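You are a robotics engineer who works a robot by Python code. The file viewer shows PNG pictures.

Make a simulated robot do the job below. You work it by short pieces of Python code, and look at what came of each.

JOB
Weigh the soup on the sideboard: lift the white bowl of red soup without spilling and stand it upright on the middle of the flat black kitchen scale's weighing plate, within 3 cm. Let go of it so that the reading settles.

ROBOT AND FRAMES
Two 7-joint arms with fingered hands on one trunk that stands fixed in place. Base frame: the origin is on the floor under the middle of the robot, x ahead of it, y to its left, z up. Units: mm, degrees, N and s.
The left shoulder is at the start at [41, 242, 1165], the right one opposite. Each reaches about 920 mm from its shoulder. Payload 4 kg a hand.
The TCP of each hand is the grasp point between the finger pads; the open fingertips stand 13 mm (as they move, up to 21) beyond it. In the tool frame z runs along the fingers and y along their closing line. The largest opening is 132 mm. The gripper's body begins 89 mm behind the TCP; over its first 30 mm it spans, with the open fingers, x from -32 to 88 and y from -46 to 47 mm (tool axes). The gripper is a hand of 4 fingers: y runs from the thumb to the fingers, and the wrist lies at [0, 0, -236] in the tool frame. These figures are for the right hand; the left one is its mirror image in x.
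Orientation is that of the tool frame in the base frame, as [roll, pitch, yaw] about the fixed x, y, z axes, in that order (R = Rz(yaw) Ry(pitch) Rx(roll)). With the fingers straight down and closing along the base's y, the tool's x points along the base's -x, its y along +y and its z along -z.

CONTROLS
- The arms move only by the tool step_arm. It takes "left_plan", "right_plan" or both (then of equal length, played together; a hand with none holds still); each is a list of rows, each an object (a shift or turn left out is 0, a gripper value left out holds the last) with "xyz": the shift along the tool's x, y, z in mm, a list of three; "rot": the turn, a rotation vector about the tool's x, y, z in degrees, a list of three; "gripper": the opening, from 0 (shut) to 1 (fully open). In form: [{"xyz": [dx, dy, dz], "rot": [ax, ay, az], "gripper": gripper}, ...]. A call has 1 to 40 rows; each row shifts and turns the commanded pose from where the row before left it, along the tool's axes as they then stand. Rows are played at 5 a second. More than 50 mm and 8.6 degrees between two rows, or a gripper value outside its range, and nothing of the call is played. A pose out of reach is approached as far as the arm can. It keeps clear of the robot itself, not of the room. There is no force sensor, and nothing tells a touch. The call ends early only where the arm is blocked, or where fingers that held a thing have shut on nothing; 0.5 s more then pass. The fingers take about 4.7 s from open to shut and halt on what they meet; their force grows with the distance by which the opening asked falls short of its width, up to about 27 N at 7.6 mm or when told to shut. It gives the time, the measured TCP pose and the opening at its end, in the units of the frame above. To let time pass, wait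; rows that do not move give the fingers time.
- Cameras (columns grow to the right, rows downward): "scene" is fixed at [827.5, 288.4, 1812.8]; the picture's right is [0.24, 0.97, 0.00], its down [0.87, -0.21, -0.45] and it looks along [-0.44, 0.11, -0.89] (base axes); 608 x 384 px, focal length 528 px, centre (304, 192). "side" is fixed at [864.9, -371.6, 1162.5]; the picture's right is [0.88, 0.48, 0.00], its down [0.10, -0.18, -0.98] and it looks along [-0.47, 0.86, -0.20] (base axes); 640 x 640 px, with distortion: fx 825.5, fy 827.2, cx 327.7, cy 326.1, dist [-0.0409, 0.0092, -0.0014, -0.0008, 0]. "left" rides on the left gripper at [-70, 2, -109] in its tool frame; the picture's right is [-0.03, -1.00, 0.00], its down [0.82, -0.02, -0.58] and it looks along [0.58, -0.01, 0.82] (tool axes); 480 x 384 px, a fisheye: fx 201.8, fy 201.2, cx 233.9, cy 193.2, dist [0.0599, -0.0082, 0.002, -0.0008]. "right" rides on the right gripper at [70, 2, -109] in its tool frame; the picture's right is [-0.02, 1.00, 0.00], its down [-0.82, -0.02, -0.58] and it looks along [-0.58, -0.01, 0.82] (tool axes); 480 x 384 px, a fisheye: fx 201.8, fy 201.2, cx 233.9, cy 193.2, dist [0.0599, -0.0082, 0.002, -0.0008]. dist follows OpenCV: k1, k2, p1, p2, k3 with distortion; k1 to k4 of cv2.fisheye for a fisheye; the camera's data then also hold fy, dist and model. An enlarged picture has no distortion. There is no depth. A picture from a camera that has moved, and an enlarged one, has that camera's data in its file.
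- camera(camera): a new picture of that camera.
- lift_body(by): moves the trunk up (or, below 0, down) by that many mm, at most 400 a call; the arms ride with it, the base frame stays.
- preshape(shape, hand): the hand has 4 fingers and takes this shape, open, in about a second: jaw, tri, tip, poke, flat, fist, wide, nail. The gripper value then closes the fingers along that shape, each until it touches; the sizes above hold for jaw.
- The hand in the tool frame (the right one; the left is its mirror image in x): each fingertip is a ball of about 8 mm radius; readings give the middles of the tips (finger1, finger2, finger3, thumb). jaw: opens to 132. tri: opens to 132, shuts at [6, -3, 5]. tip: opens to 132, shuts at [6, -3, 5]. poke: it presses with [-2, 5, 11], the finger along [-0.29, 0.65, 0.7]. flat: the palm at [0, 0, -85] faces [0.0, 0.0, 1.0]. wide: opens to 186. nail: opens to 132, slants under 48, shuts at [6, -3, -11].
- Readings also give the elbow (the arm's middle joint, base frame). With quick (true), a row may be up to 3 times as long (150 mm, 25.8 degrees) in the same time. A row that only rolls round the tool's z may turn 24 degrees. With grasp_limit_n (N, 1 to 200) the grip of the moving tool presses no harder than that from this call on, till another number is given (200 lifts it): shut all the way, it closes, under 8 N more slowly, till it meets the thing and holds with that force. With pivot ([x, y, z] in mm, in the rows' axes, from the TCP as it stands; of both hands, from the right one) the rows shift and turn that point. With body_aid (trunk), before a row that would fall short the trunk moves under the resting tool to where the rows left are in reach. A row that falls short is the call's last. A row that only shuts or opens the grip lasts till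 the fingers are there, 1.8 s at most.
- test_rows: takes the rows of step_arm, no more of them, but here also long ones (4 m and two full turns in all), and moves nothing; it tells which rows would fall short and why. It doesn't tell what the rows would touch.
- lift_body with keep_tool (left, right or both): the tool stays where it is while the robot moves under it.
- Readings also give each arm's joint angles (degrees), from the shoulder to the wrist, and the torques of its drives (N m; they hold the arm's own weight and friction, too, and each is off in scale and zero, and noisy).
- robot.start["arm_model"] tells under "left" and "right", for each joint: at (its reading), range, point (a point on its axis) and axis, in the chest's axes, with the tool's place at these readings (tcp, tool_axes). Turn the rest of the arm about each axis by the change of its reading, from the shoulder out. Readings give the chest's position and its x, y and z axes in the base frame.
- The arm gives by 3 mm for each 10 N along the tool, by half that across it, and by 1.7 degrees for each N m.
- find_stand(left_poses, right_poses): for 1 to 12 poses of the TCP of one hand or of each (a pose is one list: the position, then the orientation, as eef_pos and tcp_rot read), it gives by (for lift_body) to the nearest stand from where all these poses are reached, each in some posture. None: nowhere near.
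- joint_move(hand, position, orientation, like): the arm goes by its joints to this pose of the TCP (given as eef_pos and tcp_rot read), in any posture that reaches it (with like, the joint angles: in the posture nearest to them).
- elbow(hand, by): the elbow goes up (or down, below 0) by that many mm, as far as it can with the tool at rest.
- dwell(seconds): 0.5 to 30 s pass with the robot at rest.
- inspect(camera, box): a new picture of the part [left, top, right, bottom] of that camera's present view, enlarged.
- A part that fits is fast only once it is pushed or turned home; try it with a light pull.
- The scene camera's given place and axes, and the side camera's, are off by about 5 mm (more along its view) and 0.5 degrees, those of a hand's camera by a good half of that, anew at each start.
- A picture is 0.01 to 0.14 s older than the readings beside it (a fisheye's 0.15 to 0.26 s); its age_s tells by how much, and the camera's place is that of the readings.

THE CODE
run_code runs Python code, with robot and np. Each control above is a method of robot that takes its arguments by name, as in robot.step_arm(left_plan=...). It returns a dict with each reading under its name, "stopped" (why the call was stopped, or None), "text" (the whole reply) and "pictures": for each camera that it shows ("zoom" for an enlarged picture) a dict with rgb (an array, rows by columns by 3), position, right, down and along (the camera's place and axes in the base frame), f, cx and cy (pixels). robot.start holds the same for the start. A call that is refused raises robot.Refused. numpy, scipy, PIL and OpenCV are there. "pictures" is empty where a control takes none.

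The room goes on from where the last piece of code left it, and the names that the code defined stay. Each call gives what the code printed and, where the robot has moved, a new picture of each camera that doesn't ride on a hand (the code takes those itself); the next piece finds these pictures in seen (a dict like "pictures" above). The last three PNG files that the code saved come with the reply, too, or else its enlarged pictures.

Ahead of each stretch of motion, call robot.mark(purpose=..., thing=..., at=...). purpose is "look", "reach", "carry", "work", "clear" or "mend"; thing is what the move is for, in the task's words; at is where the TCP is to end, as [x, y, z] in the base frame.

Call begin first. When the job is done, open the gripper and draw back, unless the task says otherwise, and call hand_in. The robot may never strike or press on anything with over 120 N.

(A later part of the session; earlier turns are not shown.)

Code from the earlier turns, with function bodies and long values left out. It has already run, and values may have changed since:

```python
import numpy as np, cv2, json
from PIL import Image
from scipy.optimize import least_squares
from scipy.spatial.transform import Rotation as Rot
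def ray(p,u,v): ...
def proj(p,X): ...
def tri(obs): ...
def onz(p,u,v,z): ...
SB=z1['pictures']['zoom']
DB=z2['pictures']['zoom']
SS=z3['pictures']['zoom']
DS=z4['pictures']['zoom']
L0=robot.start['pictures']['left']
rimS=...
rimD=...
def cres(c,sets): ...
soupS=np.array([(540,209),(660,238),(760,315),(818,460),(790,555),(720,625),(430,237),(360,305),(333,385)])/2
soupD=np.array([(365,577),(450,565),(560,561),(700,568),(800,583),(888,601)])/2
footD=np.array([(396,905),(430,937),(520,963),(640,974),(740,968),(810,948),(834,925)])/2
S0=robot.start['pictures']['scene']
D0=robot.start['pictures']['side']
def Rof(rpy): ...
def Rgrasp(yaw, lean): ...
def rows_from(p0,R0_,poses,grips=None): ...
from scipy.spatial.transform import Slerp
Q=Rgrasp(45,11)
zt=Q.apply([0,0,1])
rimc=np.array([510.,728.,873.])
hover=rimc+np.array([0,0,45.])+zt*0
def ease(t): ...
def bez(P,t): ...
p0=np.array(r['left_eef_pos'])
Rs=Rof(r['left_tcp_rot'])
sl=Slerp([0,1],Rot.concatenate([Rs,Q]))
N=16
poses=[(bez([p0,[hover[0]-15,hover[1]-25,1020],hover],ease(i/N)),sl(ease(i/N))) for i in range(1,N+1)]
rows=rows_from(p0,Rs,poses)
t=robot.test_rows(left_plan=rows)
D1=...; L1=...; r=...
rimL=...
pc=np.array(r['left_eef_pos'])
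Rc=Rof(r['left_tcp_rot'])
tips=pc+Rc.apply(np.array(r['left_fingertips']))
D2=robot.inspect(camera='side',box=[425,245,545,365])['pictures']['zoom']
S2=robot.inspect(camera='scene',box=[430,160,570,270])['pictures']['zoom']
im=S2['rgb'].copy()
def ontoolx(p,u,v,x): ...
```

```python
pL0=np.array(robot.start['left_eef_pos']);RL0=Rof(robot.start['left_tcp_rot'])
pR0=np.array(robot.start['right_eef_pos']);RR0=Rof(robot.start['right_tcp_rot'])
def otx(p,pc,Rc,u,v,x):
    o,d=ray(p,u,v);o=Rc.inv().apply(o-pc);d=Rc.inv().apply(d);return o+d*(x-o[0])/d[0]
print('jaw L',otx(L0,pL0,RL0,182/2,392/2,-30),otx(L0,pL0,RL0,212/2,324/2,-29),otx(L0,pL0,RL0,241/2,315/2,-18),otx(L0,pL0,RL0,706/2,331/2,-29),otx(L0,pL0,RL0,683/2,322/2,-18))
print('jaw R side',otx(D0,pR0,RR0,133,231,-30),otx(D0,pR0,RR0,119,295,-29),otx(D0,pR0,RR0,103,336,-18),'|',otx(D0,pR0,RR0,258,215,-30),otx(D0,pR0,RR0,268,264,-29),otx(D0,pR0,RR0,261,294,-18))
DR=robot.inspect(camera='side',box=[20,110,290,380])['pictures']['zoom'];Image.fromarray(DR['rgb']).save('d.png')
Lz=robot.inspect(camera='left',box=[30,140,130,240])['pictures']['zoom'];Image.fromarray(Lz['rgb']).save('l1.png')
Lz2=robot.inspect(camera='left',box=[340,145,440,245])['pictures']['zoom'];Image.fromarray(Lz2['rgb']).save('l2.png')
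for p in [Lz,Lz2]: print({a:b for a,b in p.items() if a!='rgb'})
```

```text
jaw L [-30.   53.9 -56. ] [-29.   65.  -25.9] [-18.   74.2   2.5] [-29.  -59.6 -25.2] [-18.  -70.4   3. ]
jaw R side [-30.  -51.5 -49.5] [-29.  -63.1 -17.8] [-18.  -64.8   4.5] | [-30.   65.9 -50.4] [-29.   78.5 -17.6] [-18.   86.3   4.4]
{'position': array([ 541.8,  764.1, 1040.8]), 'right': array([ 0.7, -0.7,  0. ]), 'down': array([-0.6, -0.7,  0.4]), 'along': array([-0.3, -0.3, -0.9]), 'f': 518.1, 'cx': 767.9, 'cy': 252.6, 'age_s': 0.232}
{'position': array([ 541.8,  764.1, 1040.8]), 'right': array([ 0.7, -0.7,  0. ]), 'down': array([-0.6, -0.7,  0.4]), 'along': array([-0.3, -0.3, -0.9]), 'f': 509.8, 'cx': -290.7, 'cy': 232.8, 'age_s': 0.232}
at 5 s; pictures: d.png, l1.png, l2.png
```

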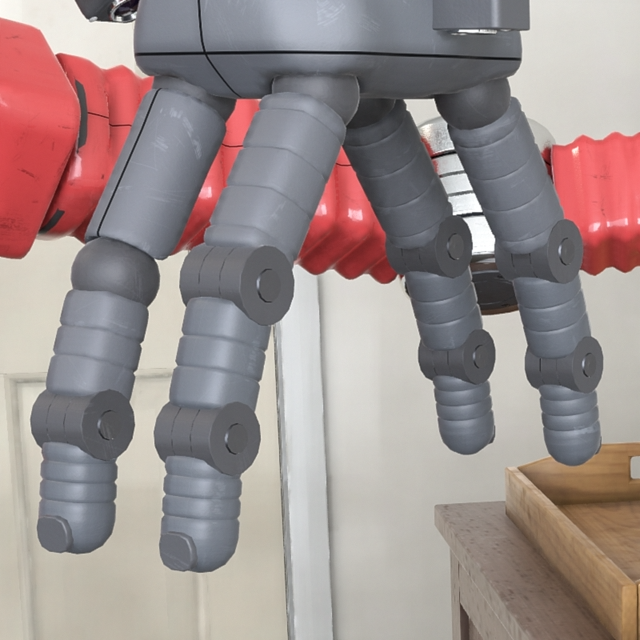

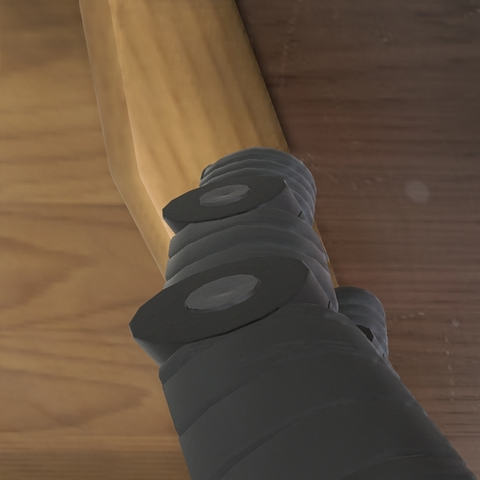

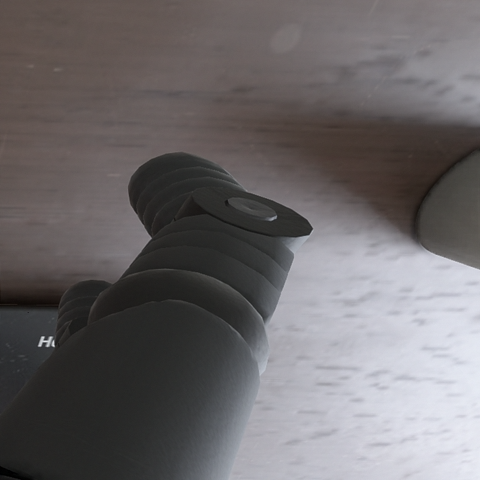

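```python
nomJ=np.array([[18,74,5],[-18,74,5],[-18,-74,5],[18,-74,5.]])
nomW=np.array([[-18,102,-12.8],[18,102,-12.8],[18,-101.8,-12.8],[-18,-101,-13.9]])
tipsH=pc+Rc.apply(nomW);tipsR=pR0+RR0.apply(nomJ);tipsL0=pL0+RL0.apply(nomJ*[-1,1,1])
print(proj(DR,tipsR),proj(D0,tipsL0),proj(S0,tipsL0),proj(S0,tipsR))
def adj(p,e,Rt=None):
    q=dict(p)
    t=np.array(e[:3]);w=np.array(e[3:])
    if Rt is not None: t=Rt.apply(t);w=Rt.apply(w)
    W=Rot.from_rotvec(w,degrees=True)
    q['position']=p['position']+t
    for k in ['right','down','along']: q[k]=W.apply(p[k])
    return q
def pres(p,X,uv):
    o,d=ray(p,*uv);v=X-o;return v-d*(v@d)
def circ(p,pts,c,z,rad):
    out=[]
    for u,v in pts:
        o,d=ray(p,u,v);X=o+d*(z-o[2])/d[2];n=X[:2]-c;L=np.linalg.norm(n);n/=L
        out.append((L-rad)/np.sqrt(1+((d[:2]@n)/d[2])**2))
    return np.array(out)
disp=[((213,89),(78,301),(543,153)),((241,105),(131,295),(525,131)),((201,169),(171,346),(580,85)),((173,153),(115,351),(599,106))]
soupL=np.array([(445,187),(510,207),(552,250),(566,305),(550,365),(505,407),(445,421),(385,405),(340,358),(325,300),(341,245),(385,203)])/2-0.25
rimS2=rimS[:10];rimD2=rimD[:8]
def F(x):
    es,ed,el=x[0:6],x[6:12],x[12:18]
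    c=x[18:20];zr,rr,zs,rs_,zf,rf=x[20:26];zd=x[26];dp=x[27:35].reshape(4,2)
    R_=[es[:3]/5,es[3:]/.4,ed[:3]/5,ed[3:]/.4,el[:3]/2.5,el[3:]/.3]
    d2=adj(D2,ed)
    for X,uv in zip(tipsH,[(199,324),(84,353),(427,499),(560,456)]): R_.append(pres(d2,X,uv)/1.2)
    s2=adj(S2,es)
    for X,uv in zip(tipsH[2:],[(168,313),(239,342)]): R_.append(pres(s2,X,uv)/1.2)
    dr=adj(DR,ed)
    for X,uv in zip(tipsR,[(465,429),(571,438),(201,537),(78,518)]): R_.append(pres(dr,X,uv)/1.5)
    R_.append(pres(adj(Lz,el,Rc),tipsH[0],(260,185))/1.2);R_.append(pres(adj(Lz2,el,Rc),tipsH[3],(180,190))/1.2)
    sb=adj(SB,es);db=adj(DB,ed);l1=adj(L1,el,Rc)
    R_+= [circ(sb,rimS2,c,zr,rr)/.7,circ(db,rimD2,c,zr,rr)/.7,circ(l1,rimL,c,zr,rr)/.7]
    R_+= [circ(sb,soupS,c,zs,rs_)/.7,circ(db,soupD,c,zs,rs_)/.7,circ(l1,soupL,c,zs,rs_)/.7,circ(db,footD,c,zf,rf)/.7]
    ss=adj(SS,es);ds=adj(DS,ed);l0=adj(L0,el,RL0)
    for P,(a,b,cc) in zip(dp,disp):
        X=np.array([*P,zd]);R_+=[pres(ss,X,a),pres(ds,X,b),pres(l0,X,(cc[0]/2-.25,cc[1]/2-.25))/2]
    return np.concatenate(R_)
x0=np.concatenate([np.zeros(18),[503,733,871,74,845,62,806,35,822],[428,390,445,407,487,366,470,348]])
s=least_squares(F,x0);X=s.x
np.set_printoptions(precision=2)
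print(X[:18].reshape(3,6));print(X[18:27]);print(np.abs(s.fun).max(),np.sqrt((s.fun**2).mean()))
es,ed,el=X[0:6],X[6:12],X[12:18]
for p,pts in [(adj(SS,es),[(222,50),(133,188),(140,220),(360,349),(392,343),(478,185),(470,157),(260,41)]),(adj(DS,ed),[(35,285),(113,392),(160,404),(585,351),(604,333),(465,232),(420,225),(60,262)])]:
    P=np.array([onz(p,u,v,X[26]) for u,v in pts]);print(P.mean(0));print(np.c_[(P[:,0]+P[:,1])/2**.5,(P[:,0]-P[:,1])/2**.5])
dp=X[27:35].reshape(4,2);print(np.c_[(dp[:,0]+dp[:,1])/2**.5,(dp[:,0]-dp[:,1])/2**.5])
```

```text
[[444.5 434.5]
 [547.7 444.4]
 [168.5 545. ]
 [ 49.8 528.4]] [[330.9 242.9]
 [305.7 241.5]
 [239.1 253.7]
 [266.6 255.5]] [[379.9 133.5]
 [373.7 116.5]
 [290.3 133.8]
 [295.1 151.5]] [[117.4 270.8]
 [119.5 294.2]
 [ 13.3 318.7]
 [ 13.4 294.3]]
[[-4.63  0.04  2.29  0.16 -0.04  0.12]
 [-3.35 -2.79 -0.74 -0.14  0.02  0.19]
 [-0.11 -2.53  0.7   0.07 -0.01 -0.08]]
[502.53 733.13 868.23  74.51 840.4   62.38 800.11  34.52 818.77]
1.4479349354175939 0.39566592761593933
[512.17 440.7  818.77]
[[562.22 -13.23]
 [564.06 117.96]
 [581.85 136.01]
 [765.61 134.2 ]
 [782.94 118.65]
 [782.49 -18.57]
 [767.45 -35.27]
 [583.64 -35.43]]
[511.42 436.96 818.77]
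[[560.84  -6.  ]
 [561.81 118.66]
 [576.36 135.06]
 [763.08 134.54]
 [780.53 119.08]
 [779.81 -16.22]
 [763.03 -32.01]
 [579.39 -31.88]]
[[573.98  18.71]
 [598.73  18.86]
 [599.03  78.82]
 [574.6   79.02]]
at 5 s; pictures: none, as the robot has not moved
```

```python
rimc=np.array([X[18],X[19],X[20]]);ztab=X[24];zsc=X[26]
Q=Rgrasp(45,6);zt=Q.apply([0,0,1])
G=rimc+zt*9
robot.mark(purpose='reach',thing='white bowl of red soup',at=[float(a) for a in G])
def cur(r): return np.array(r['left_eef_pos']),Rof(r['left_tcp_rot'])
def show(r): print({k:r[k] for k in ['stopped','t','left_eef_pos','left_tcp_rot','left_gripper_width','left_fingertips','left_joint angles','left_joint torques','chest position']})
p0,Rs=cur(r);sl=Slerp([0,1],Rot.concatenate([Rs,Q]));N=8
poses=[(bez([p0,G+[0,0,25],G],ease(i/N)),sl(ease(min(1,i/(N-2))))) for i in range(1,N+1)]
rows=rows_from(p0,Rs,poses,[None]*5+[.97,.94,.91])
t=robot.test_rows(left_plan=rows);print(t['text'],G)
assert t['text'].startswith('every row')
r=robot.step_arm(left_plan=rows);show(r)
if r['stopped'] is None and np.linalg.norm(np.array(r['left_eef_pos'])-G)<3.5:
    r=robot.step_arm(left_plan=[{'gripper':0.0},{'gripper':0.0}]);show(r)
L2=robot.camera(camera='left')['pictures']['left']
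Image.fromarray(L2['rgb']).resize((960,768),Image.LANCZOS).save('left.png')
D3=robot.inspect(camera='side',box=[405,285,555,435])['pictures']['zoom'];Image.fromarray(D3['rgb']).save('d.png')
```

```text
every row is in reach
left fingertips at the last pose, as now bent (base frame): [[442.0, 817.0, 874.0], [417.0, 792.0, 870.0], [561.0, 648.0, 869.0], [586.0, 673.0, 874.0]] [503.2  733.8  859.28]
{'stopped': None, 't': 7.3, 'left_eef_pos': [502.6, 734.6, 858.4], 'left_tcp_rot': [180.0, 6.3, -135.1], 'left_gripper_width': 166.7, 'left_fingertips': [[-18.2, 84.0, -2.2], [18.5, 83.5, -1.8], [17.8, -84.0, -2.2], [-18.2, -86.8, -5.4]], 'left_joint angles': [60.0, 62.7, -36.5, 45.2, -118.2, 88.3, -70.9], 'left_joint torques': [13.62, 10.82, 4.82, 3.49, -0.06, -0.06, 0.04], 'chest position': [21.9, -0.2, 1165.2]}
{'stopped': None, 't': 9.3, 'left_eef_pos': [502.2, 734.3, 859.0], 'left_tcp_rot': [180.0, 6.4, -135.1], 'left_gripper_width': 131.2, 'left_fingertips': [[-17.8, 75.8, 2.3], [18.1, 76.3, 2.4], [17.8, -79.0, 1.3], [-19.0, -78.8, 1.9]], 'left_joint angles': [59.9, 62.9, -36.4, 45.4, -118.1, 88.3, -70.9], 'left_joint torques': [12.74, 9.92, 4.69, 3.36, 0.14, -0.29, 0.13], 'chest position': [21.6, -0.4, 1165.2]}
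at 9 s; pictures: scene, side, left.png, d.png
```

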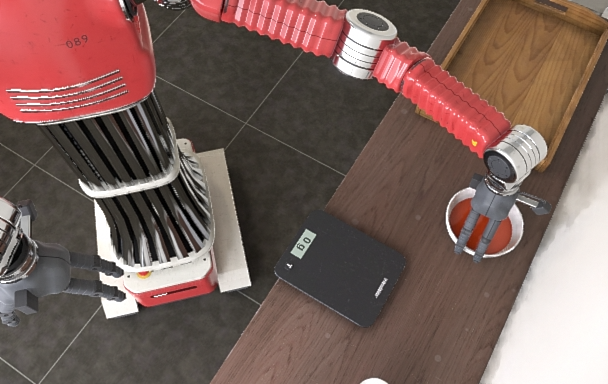

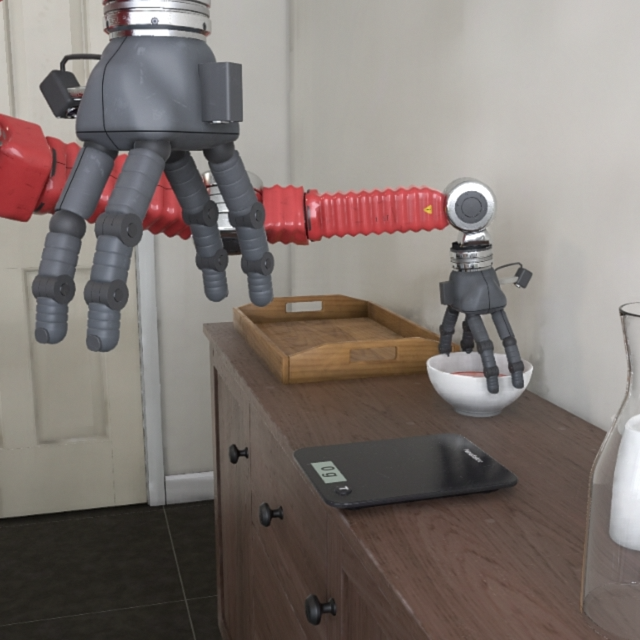

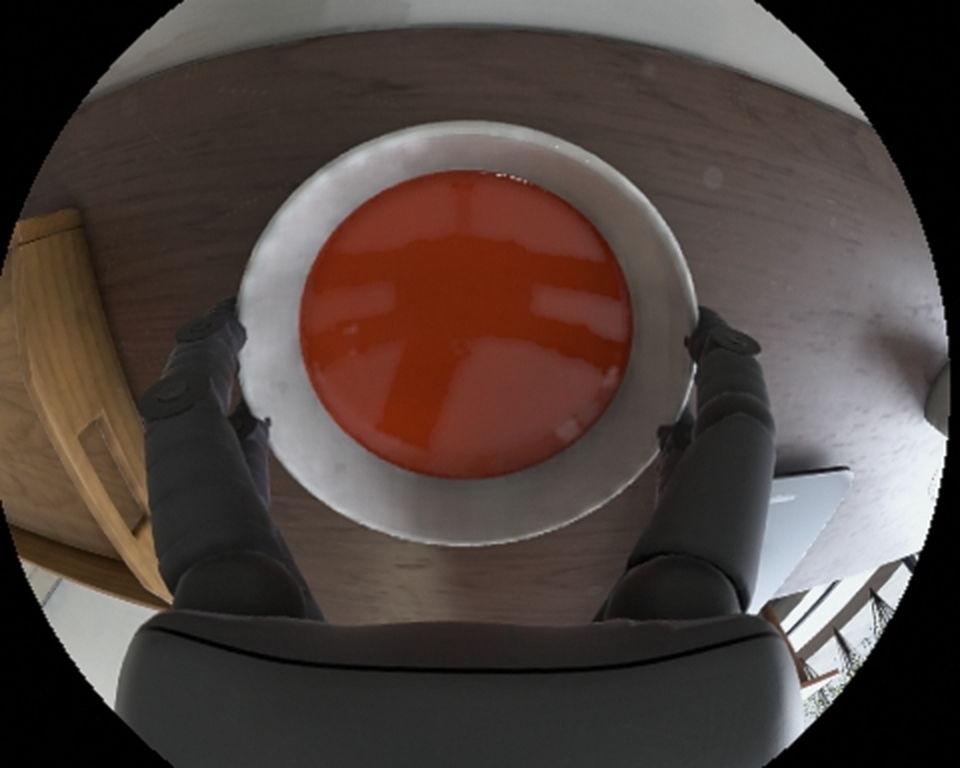

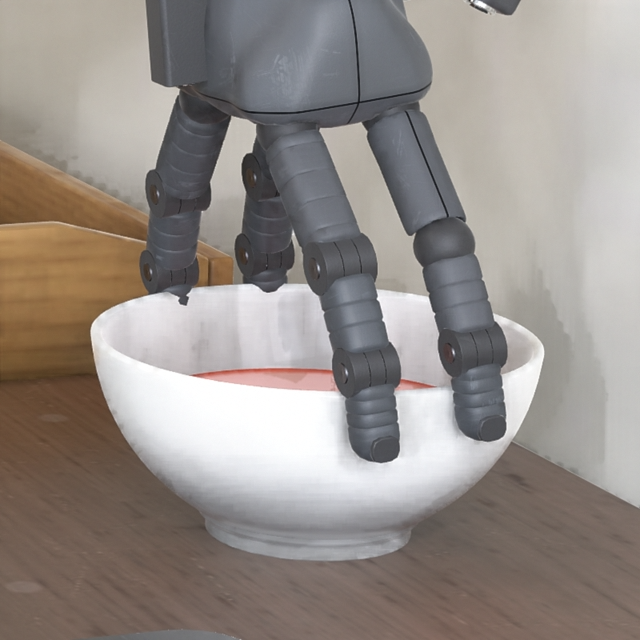

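```python
pG,RG=cur(r)
target=np.array([517.5,444.7])
off=pG-np.array([rimc[0],rimc[1],ztab])
Pl=np.array([*target,zsc])+off
print(Pl)
robot.mark(purpose='carry',thing='white bowl of red soup',at=[float(a) for a in Pl])
def mj(t): return 10*t**3-15*t**4+6*t**5
N=9
poses=[(pG+np.array([0,0,45])*mj(i/N),RG) for i in range(1,N+1)]
r=robot.step_arm(left_plan=rows_from(pG,RG,poses));show(r)
L3=robot.camera(camera='left')['pictures']['left']
Image.fromarray(L3['rgb']).resize((960,768),Image.LANCZOS).save('left.png')
D4=robot.inspect(camera='side',box=[405,265,555,415])['pictures']['zoom'];Image.fromarray(D4['rgb']).save('d.png')
```

```text
[517.17 445.87 877.66]
{'stopped': None, 't': 11.3, 'left_eef_pos': [503.4, 734.3, 904.5], 'left_tcp_rot': [179.9, 6.2, -135.1], 'left_gripper_width': 131.0, 'left_fingertips': [[-18.0, 76.1, 3.3], [18.1, 76.3, 2.4], [17.8, -79.0, 1.3], [-19.0, -78.8, 1.9]], 'left_joint angles': [64.9, 64.1, -37.0, 47.0, -119.2, 93.5, -70.5], 'left_joint torques': [17.22, 10.33, 6.09, 4.13, -0.15, -0.13, -0.03], 'chest position': [21.6, 0.3, 1165.2]}
at 11 s; pictures: scene, side, left.png, d.png
```

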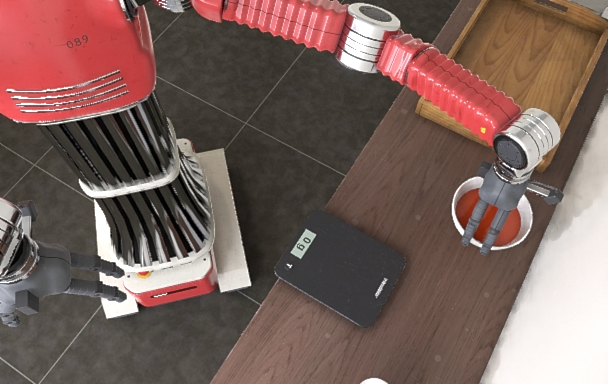

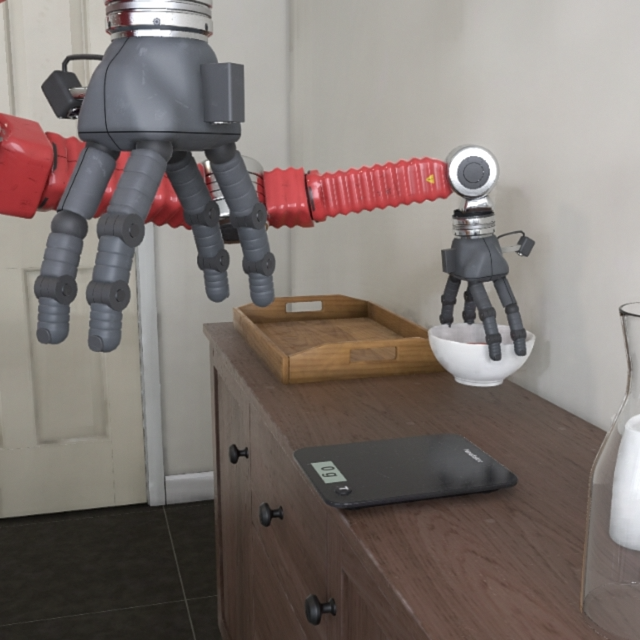

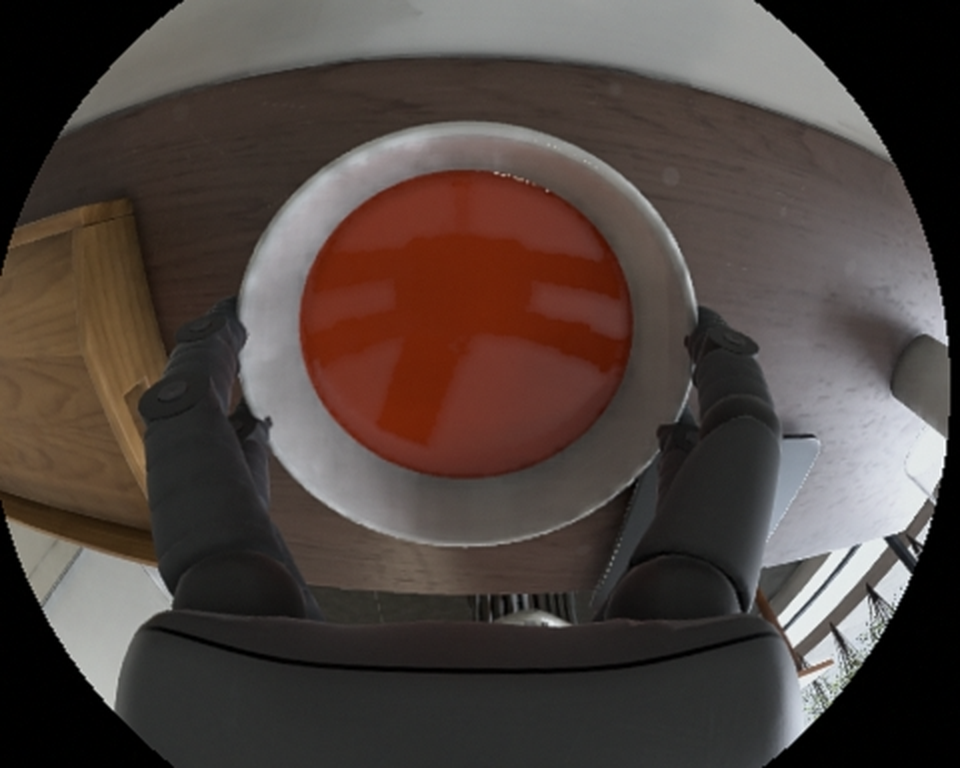

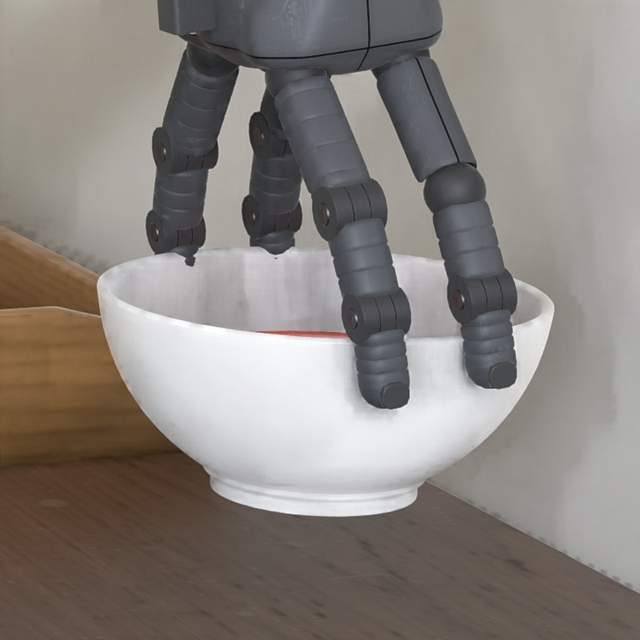

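```python
p0,Rs=cur(r)
N=26;poses=[]
for i in range(1,N+1):
    a=mj(min(1,i/19));b=mj(float(np.clip((i-13)/13,0,1)))
    poses.append((np.array([*(p0[:2]*(1-a)+Pl[:2]*a),p0[2]*(1-b)+Pl[2]*b]),Rs))
rows=rows_from(p0,Rs,poses)
t=robot.test_rows(left_plan=rows);print(t['text'])
assert t['text'].startswith('every row')
r=robot.step_arm(left_plan=rows);show(r)
L4=robot.camera(camera='left')['pictures']['left']
Image.fromarray(L4['rgb']).resize((960,768),Image.LANCZOS).save('left.png')
D5=robot.inspect(camera='side',box=[290,330,520,530])['pictures']['zoom'];Image.fromarray(D5['rgb']).save('d.png')
```

```text
every row is in reach
left fingertips at the last pose, as now bent (base frame): [[475.0, 512.0, 875.0], [450.0, 487.0, 872.0], [559.0, 376.0, 873.0], [585.0, 403.0, 876.0]]
{'stopped': None, 't': 17.0, 'left_eef_pos': [516.3, 445.9, 877.9], 'left_tcp_rot': [180.0, 6.3, -135.1], 'left_gripper_width': 130.3, 'left_fingertips': [[-18.2, 76.4, 2.9], [18.1, 76.3, 2.4], [18.2, -78.4, 1.1], [-18.0, -77.5, 2.9]], 'left_joint angles': [50.0, 59.7, -37.7, 97.5, -115.7, 101.6, -20.8], 'left_joint torques': [14.93, 9.41, 8.02, 3.16, -0.09, -0.12, 0.0], 'chest position': [21.2, -0.1, 1165.6]}
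at 17 s; pictures: scene, side, left.png, d.png
```

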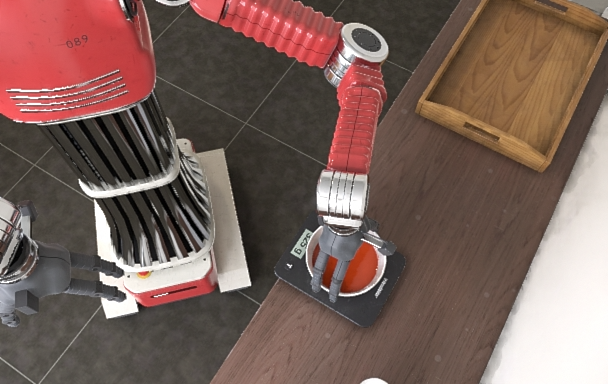

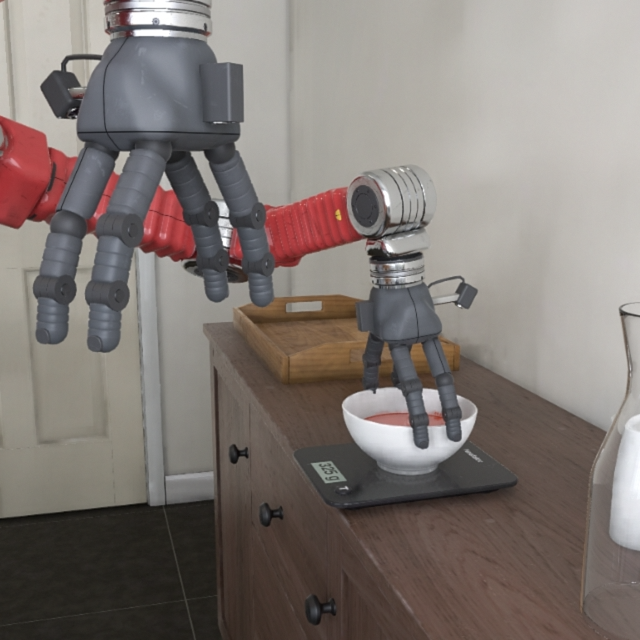

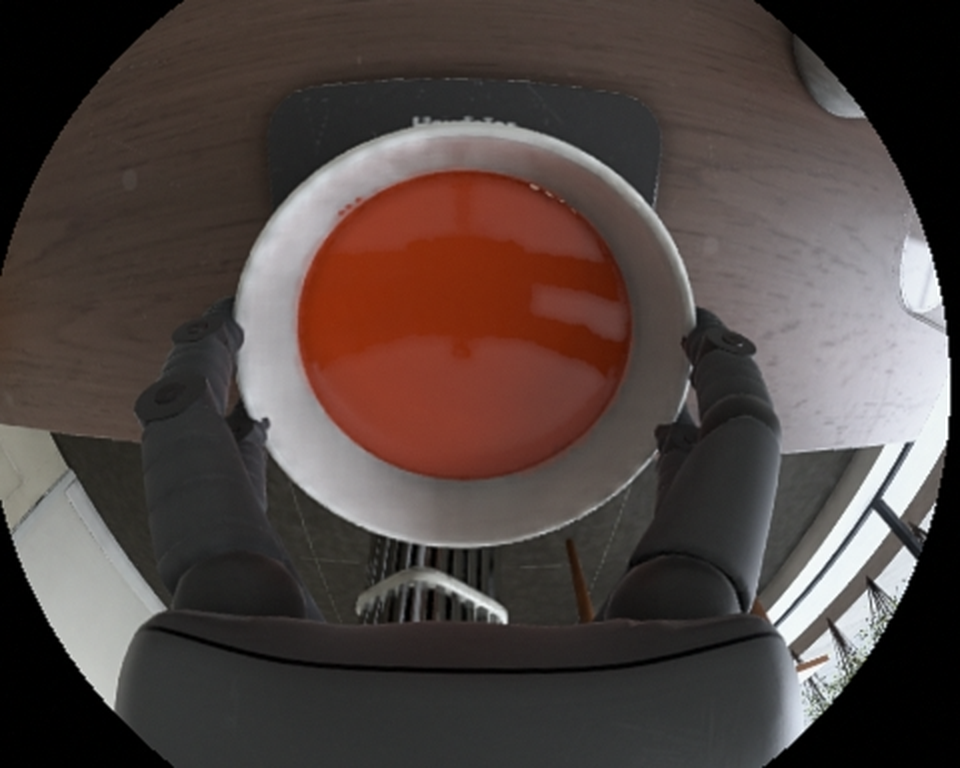

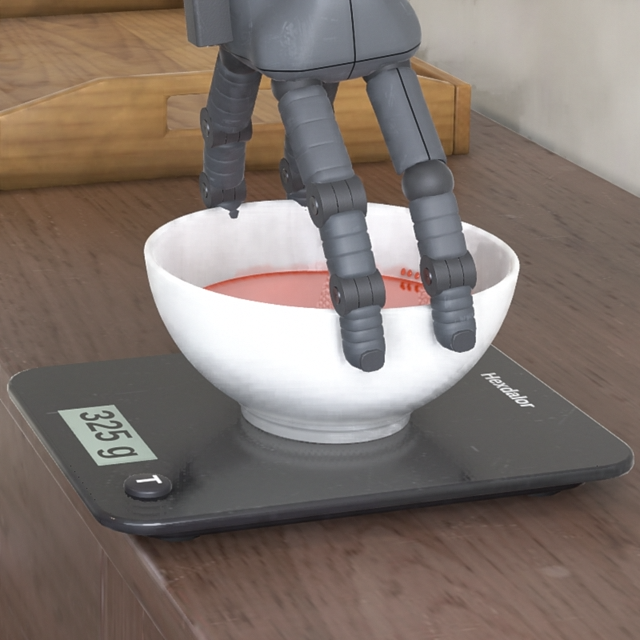

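```python
p0,Rs=cur(r)
E=p0+np.array([-15,-10,115])
robot.mark(purpose='clear',thing='white bowl of red soup',at=[float(a) for a in E])
r=robot.step_arm(left_plan=[{'gripper':1.0}]);show(r)
assert r['left_gripper_width']>165
N=8;sl=Slerp([0,1],Rot.concatenate([Rs,Rgrasp(45,10)]))
poses=[(bez([p0,p0+[0,0,70],E],ease(i/N)),sl(ease(i/N))) for i in range(1,N+1)]
rows=rows_from(p0,Rs,poses)
t=robot.test_rows(left_plan=rows);print(t['text'])
assert t['text'].startswith('every row')
r=robot.step_arm(left_plan=rows);show(r)
L5=robot.camera(camera='left')['pictures']['left']
Image.fromarray(L5['rgb']).resize((960,768),Image.LANCZOS).save('left.png')
D6=robot.inspect(camera='side',box=[290,330,520,530])['pictures']['zoom'];Image.fromarray(D6['rgb']).save('d.png')
```

```text
{'stopped': None, 't': 18.8, 'left_eef_pos': [517.3, 446.4, 876.2], 'left_tcp_rot': [179.9, 6.2, -135.1], 'left_gripper_width': 184.0, 'left_fingertips': [[-18.4, 102.4, -11.4], [18.3, 101.1, -11.4], [18.3, -102.3, -12.9], [-17.7, -100.4, -13.7]], 'left_joint angles': [50.1, 59.7, -37.7, 97.3, -115.6, 101.6, -21.0], 'left_joint torques': [14.07, 8.19, 7.04, 2.67, -0.17, -0.04, 0.0], 'chest position': [21.1, -0.2, 1165.6]}
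every row is in reach
left fingertips at the last pose, as now bent (base frame): [[440.0, 518.0, 1007.0], [416.0, 493.0, 1001.0], [559.0, 349.0, 1001.0], [583.0, 375.0, 1008.0]]
{'stopped': None, 't': 20.7, 'left_eef_pos': [501.3, 434.5, 992.6], 'left_tcp_rot': [-179.9, 9.8, -135.1], 'left_gripper_width': 184.5, 'left_fingertips': [[-18.4, 102.4, -11.4], [17.9, 101.4, -13.1], [18.3, -102.3, -12.9], [-17.7, -100.4, -13.7]], 'left_joint angles': [70.9, 66.0, -49.9, 104.9, -104.9, 107.9, -13.7], 'left_joint torques': [13.47, 4.98, 7.51, 0.89, -0.12, -0.09, -0.01], 'chest position': [21.1, -0.2, 1165.4]}
at 21 s; pictures: scene, side, left.png, d.png
```

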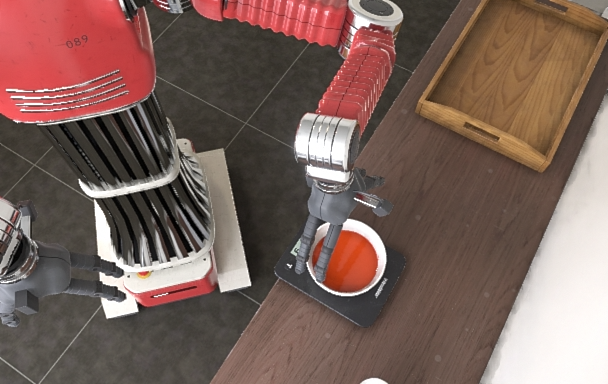

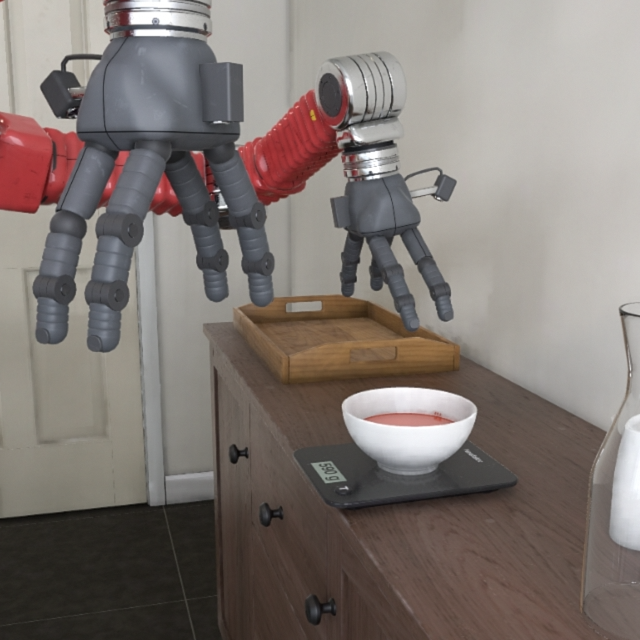

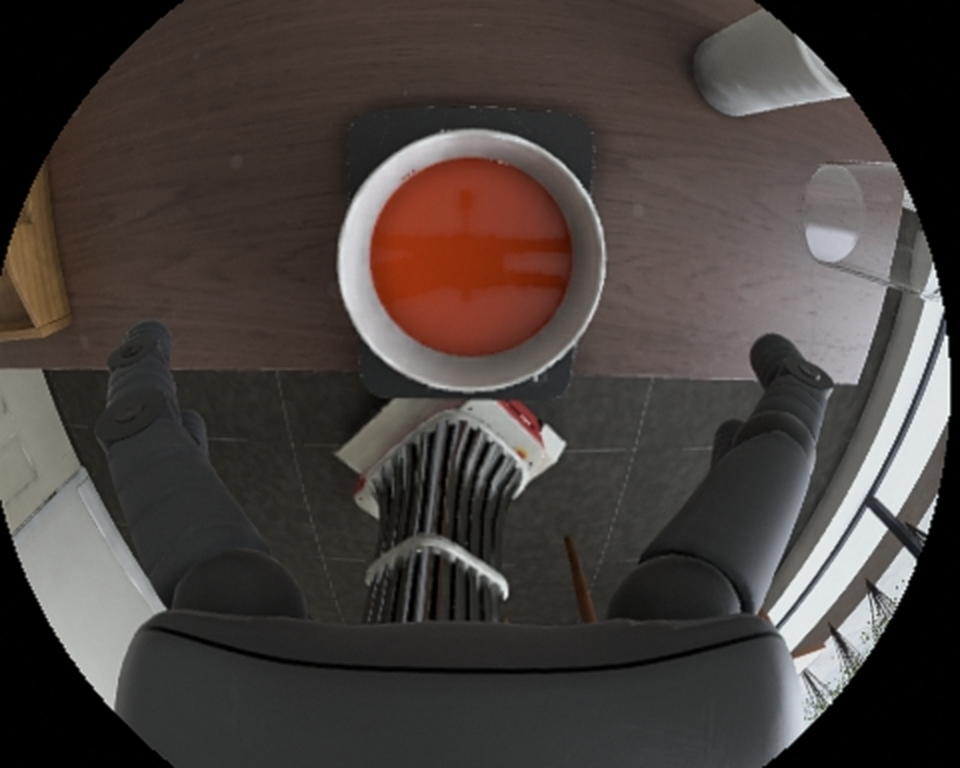

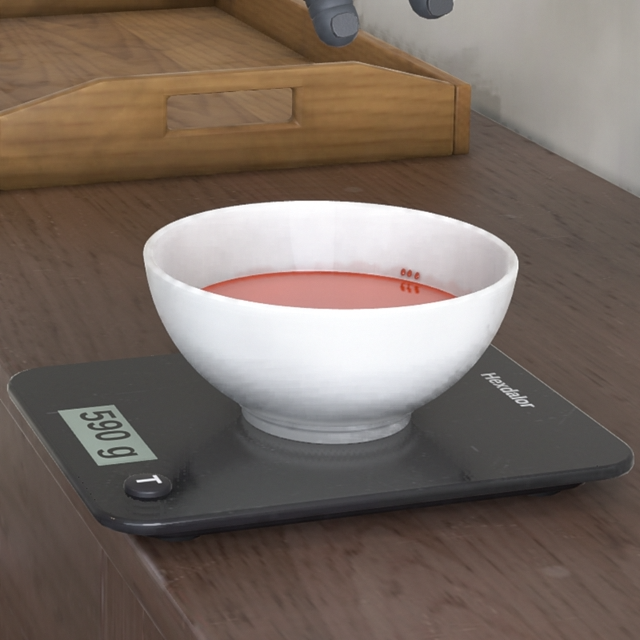

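```python
pts=np.array([(472,128),(560,160),(606,258),(572,348),(472,392),(378,354),(338,260),(378,165)])/2-.25
l5=adj(L5,el,cur(r)[1])
P=np.array([onz(l5,u,v,zsc+68.1) for u,v in pts])
s=least_squares(lambda c:np.hypot(P[:,0]-c[0],P[:,1]-c[1])-c[2],[517,445,74]);print(s.x,'offset',np.linalg.norm(s.x[:2]-[511.8,439]))
robot.dwell(seconds=1.0)
D7=robot.inspect(camera='side',box=[280,340,560,540])['pictures']['zoom'];Image.fromarray(D7['rgb']).save('d.png')
```

```text
[516.01 442.02  75.86] offset 5.180138315582516
at 22 s; pictures: scene, side, d.png
```

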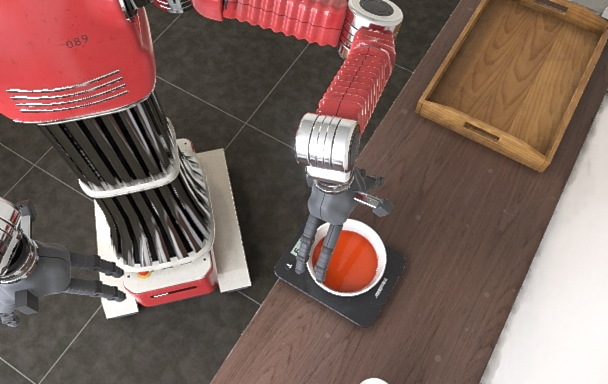

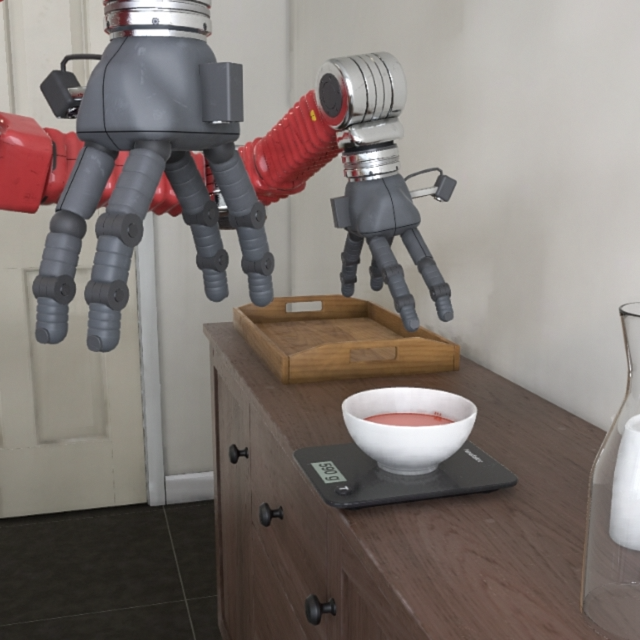

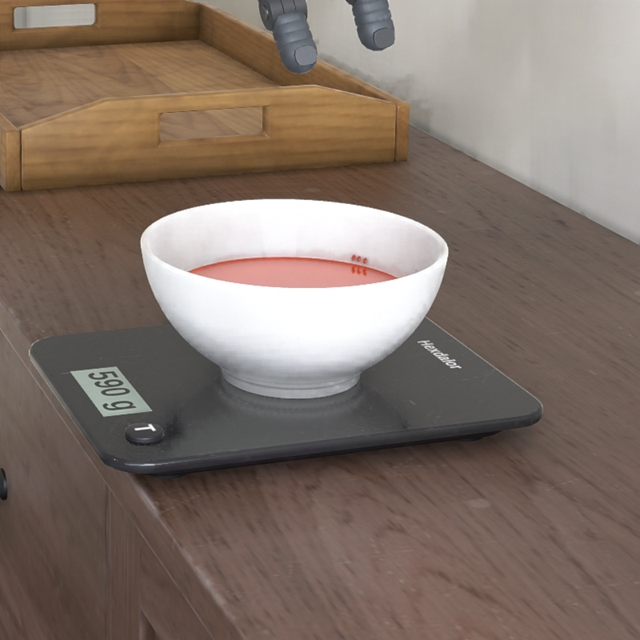

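Request:
hand_in()

```text
Handed in.
```

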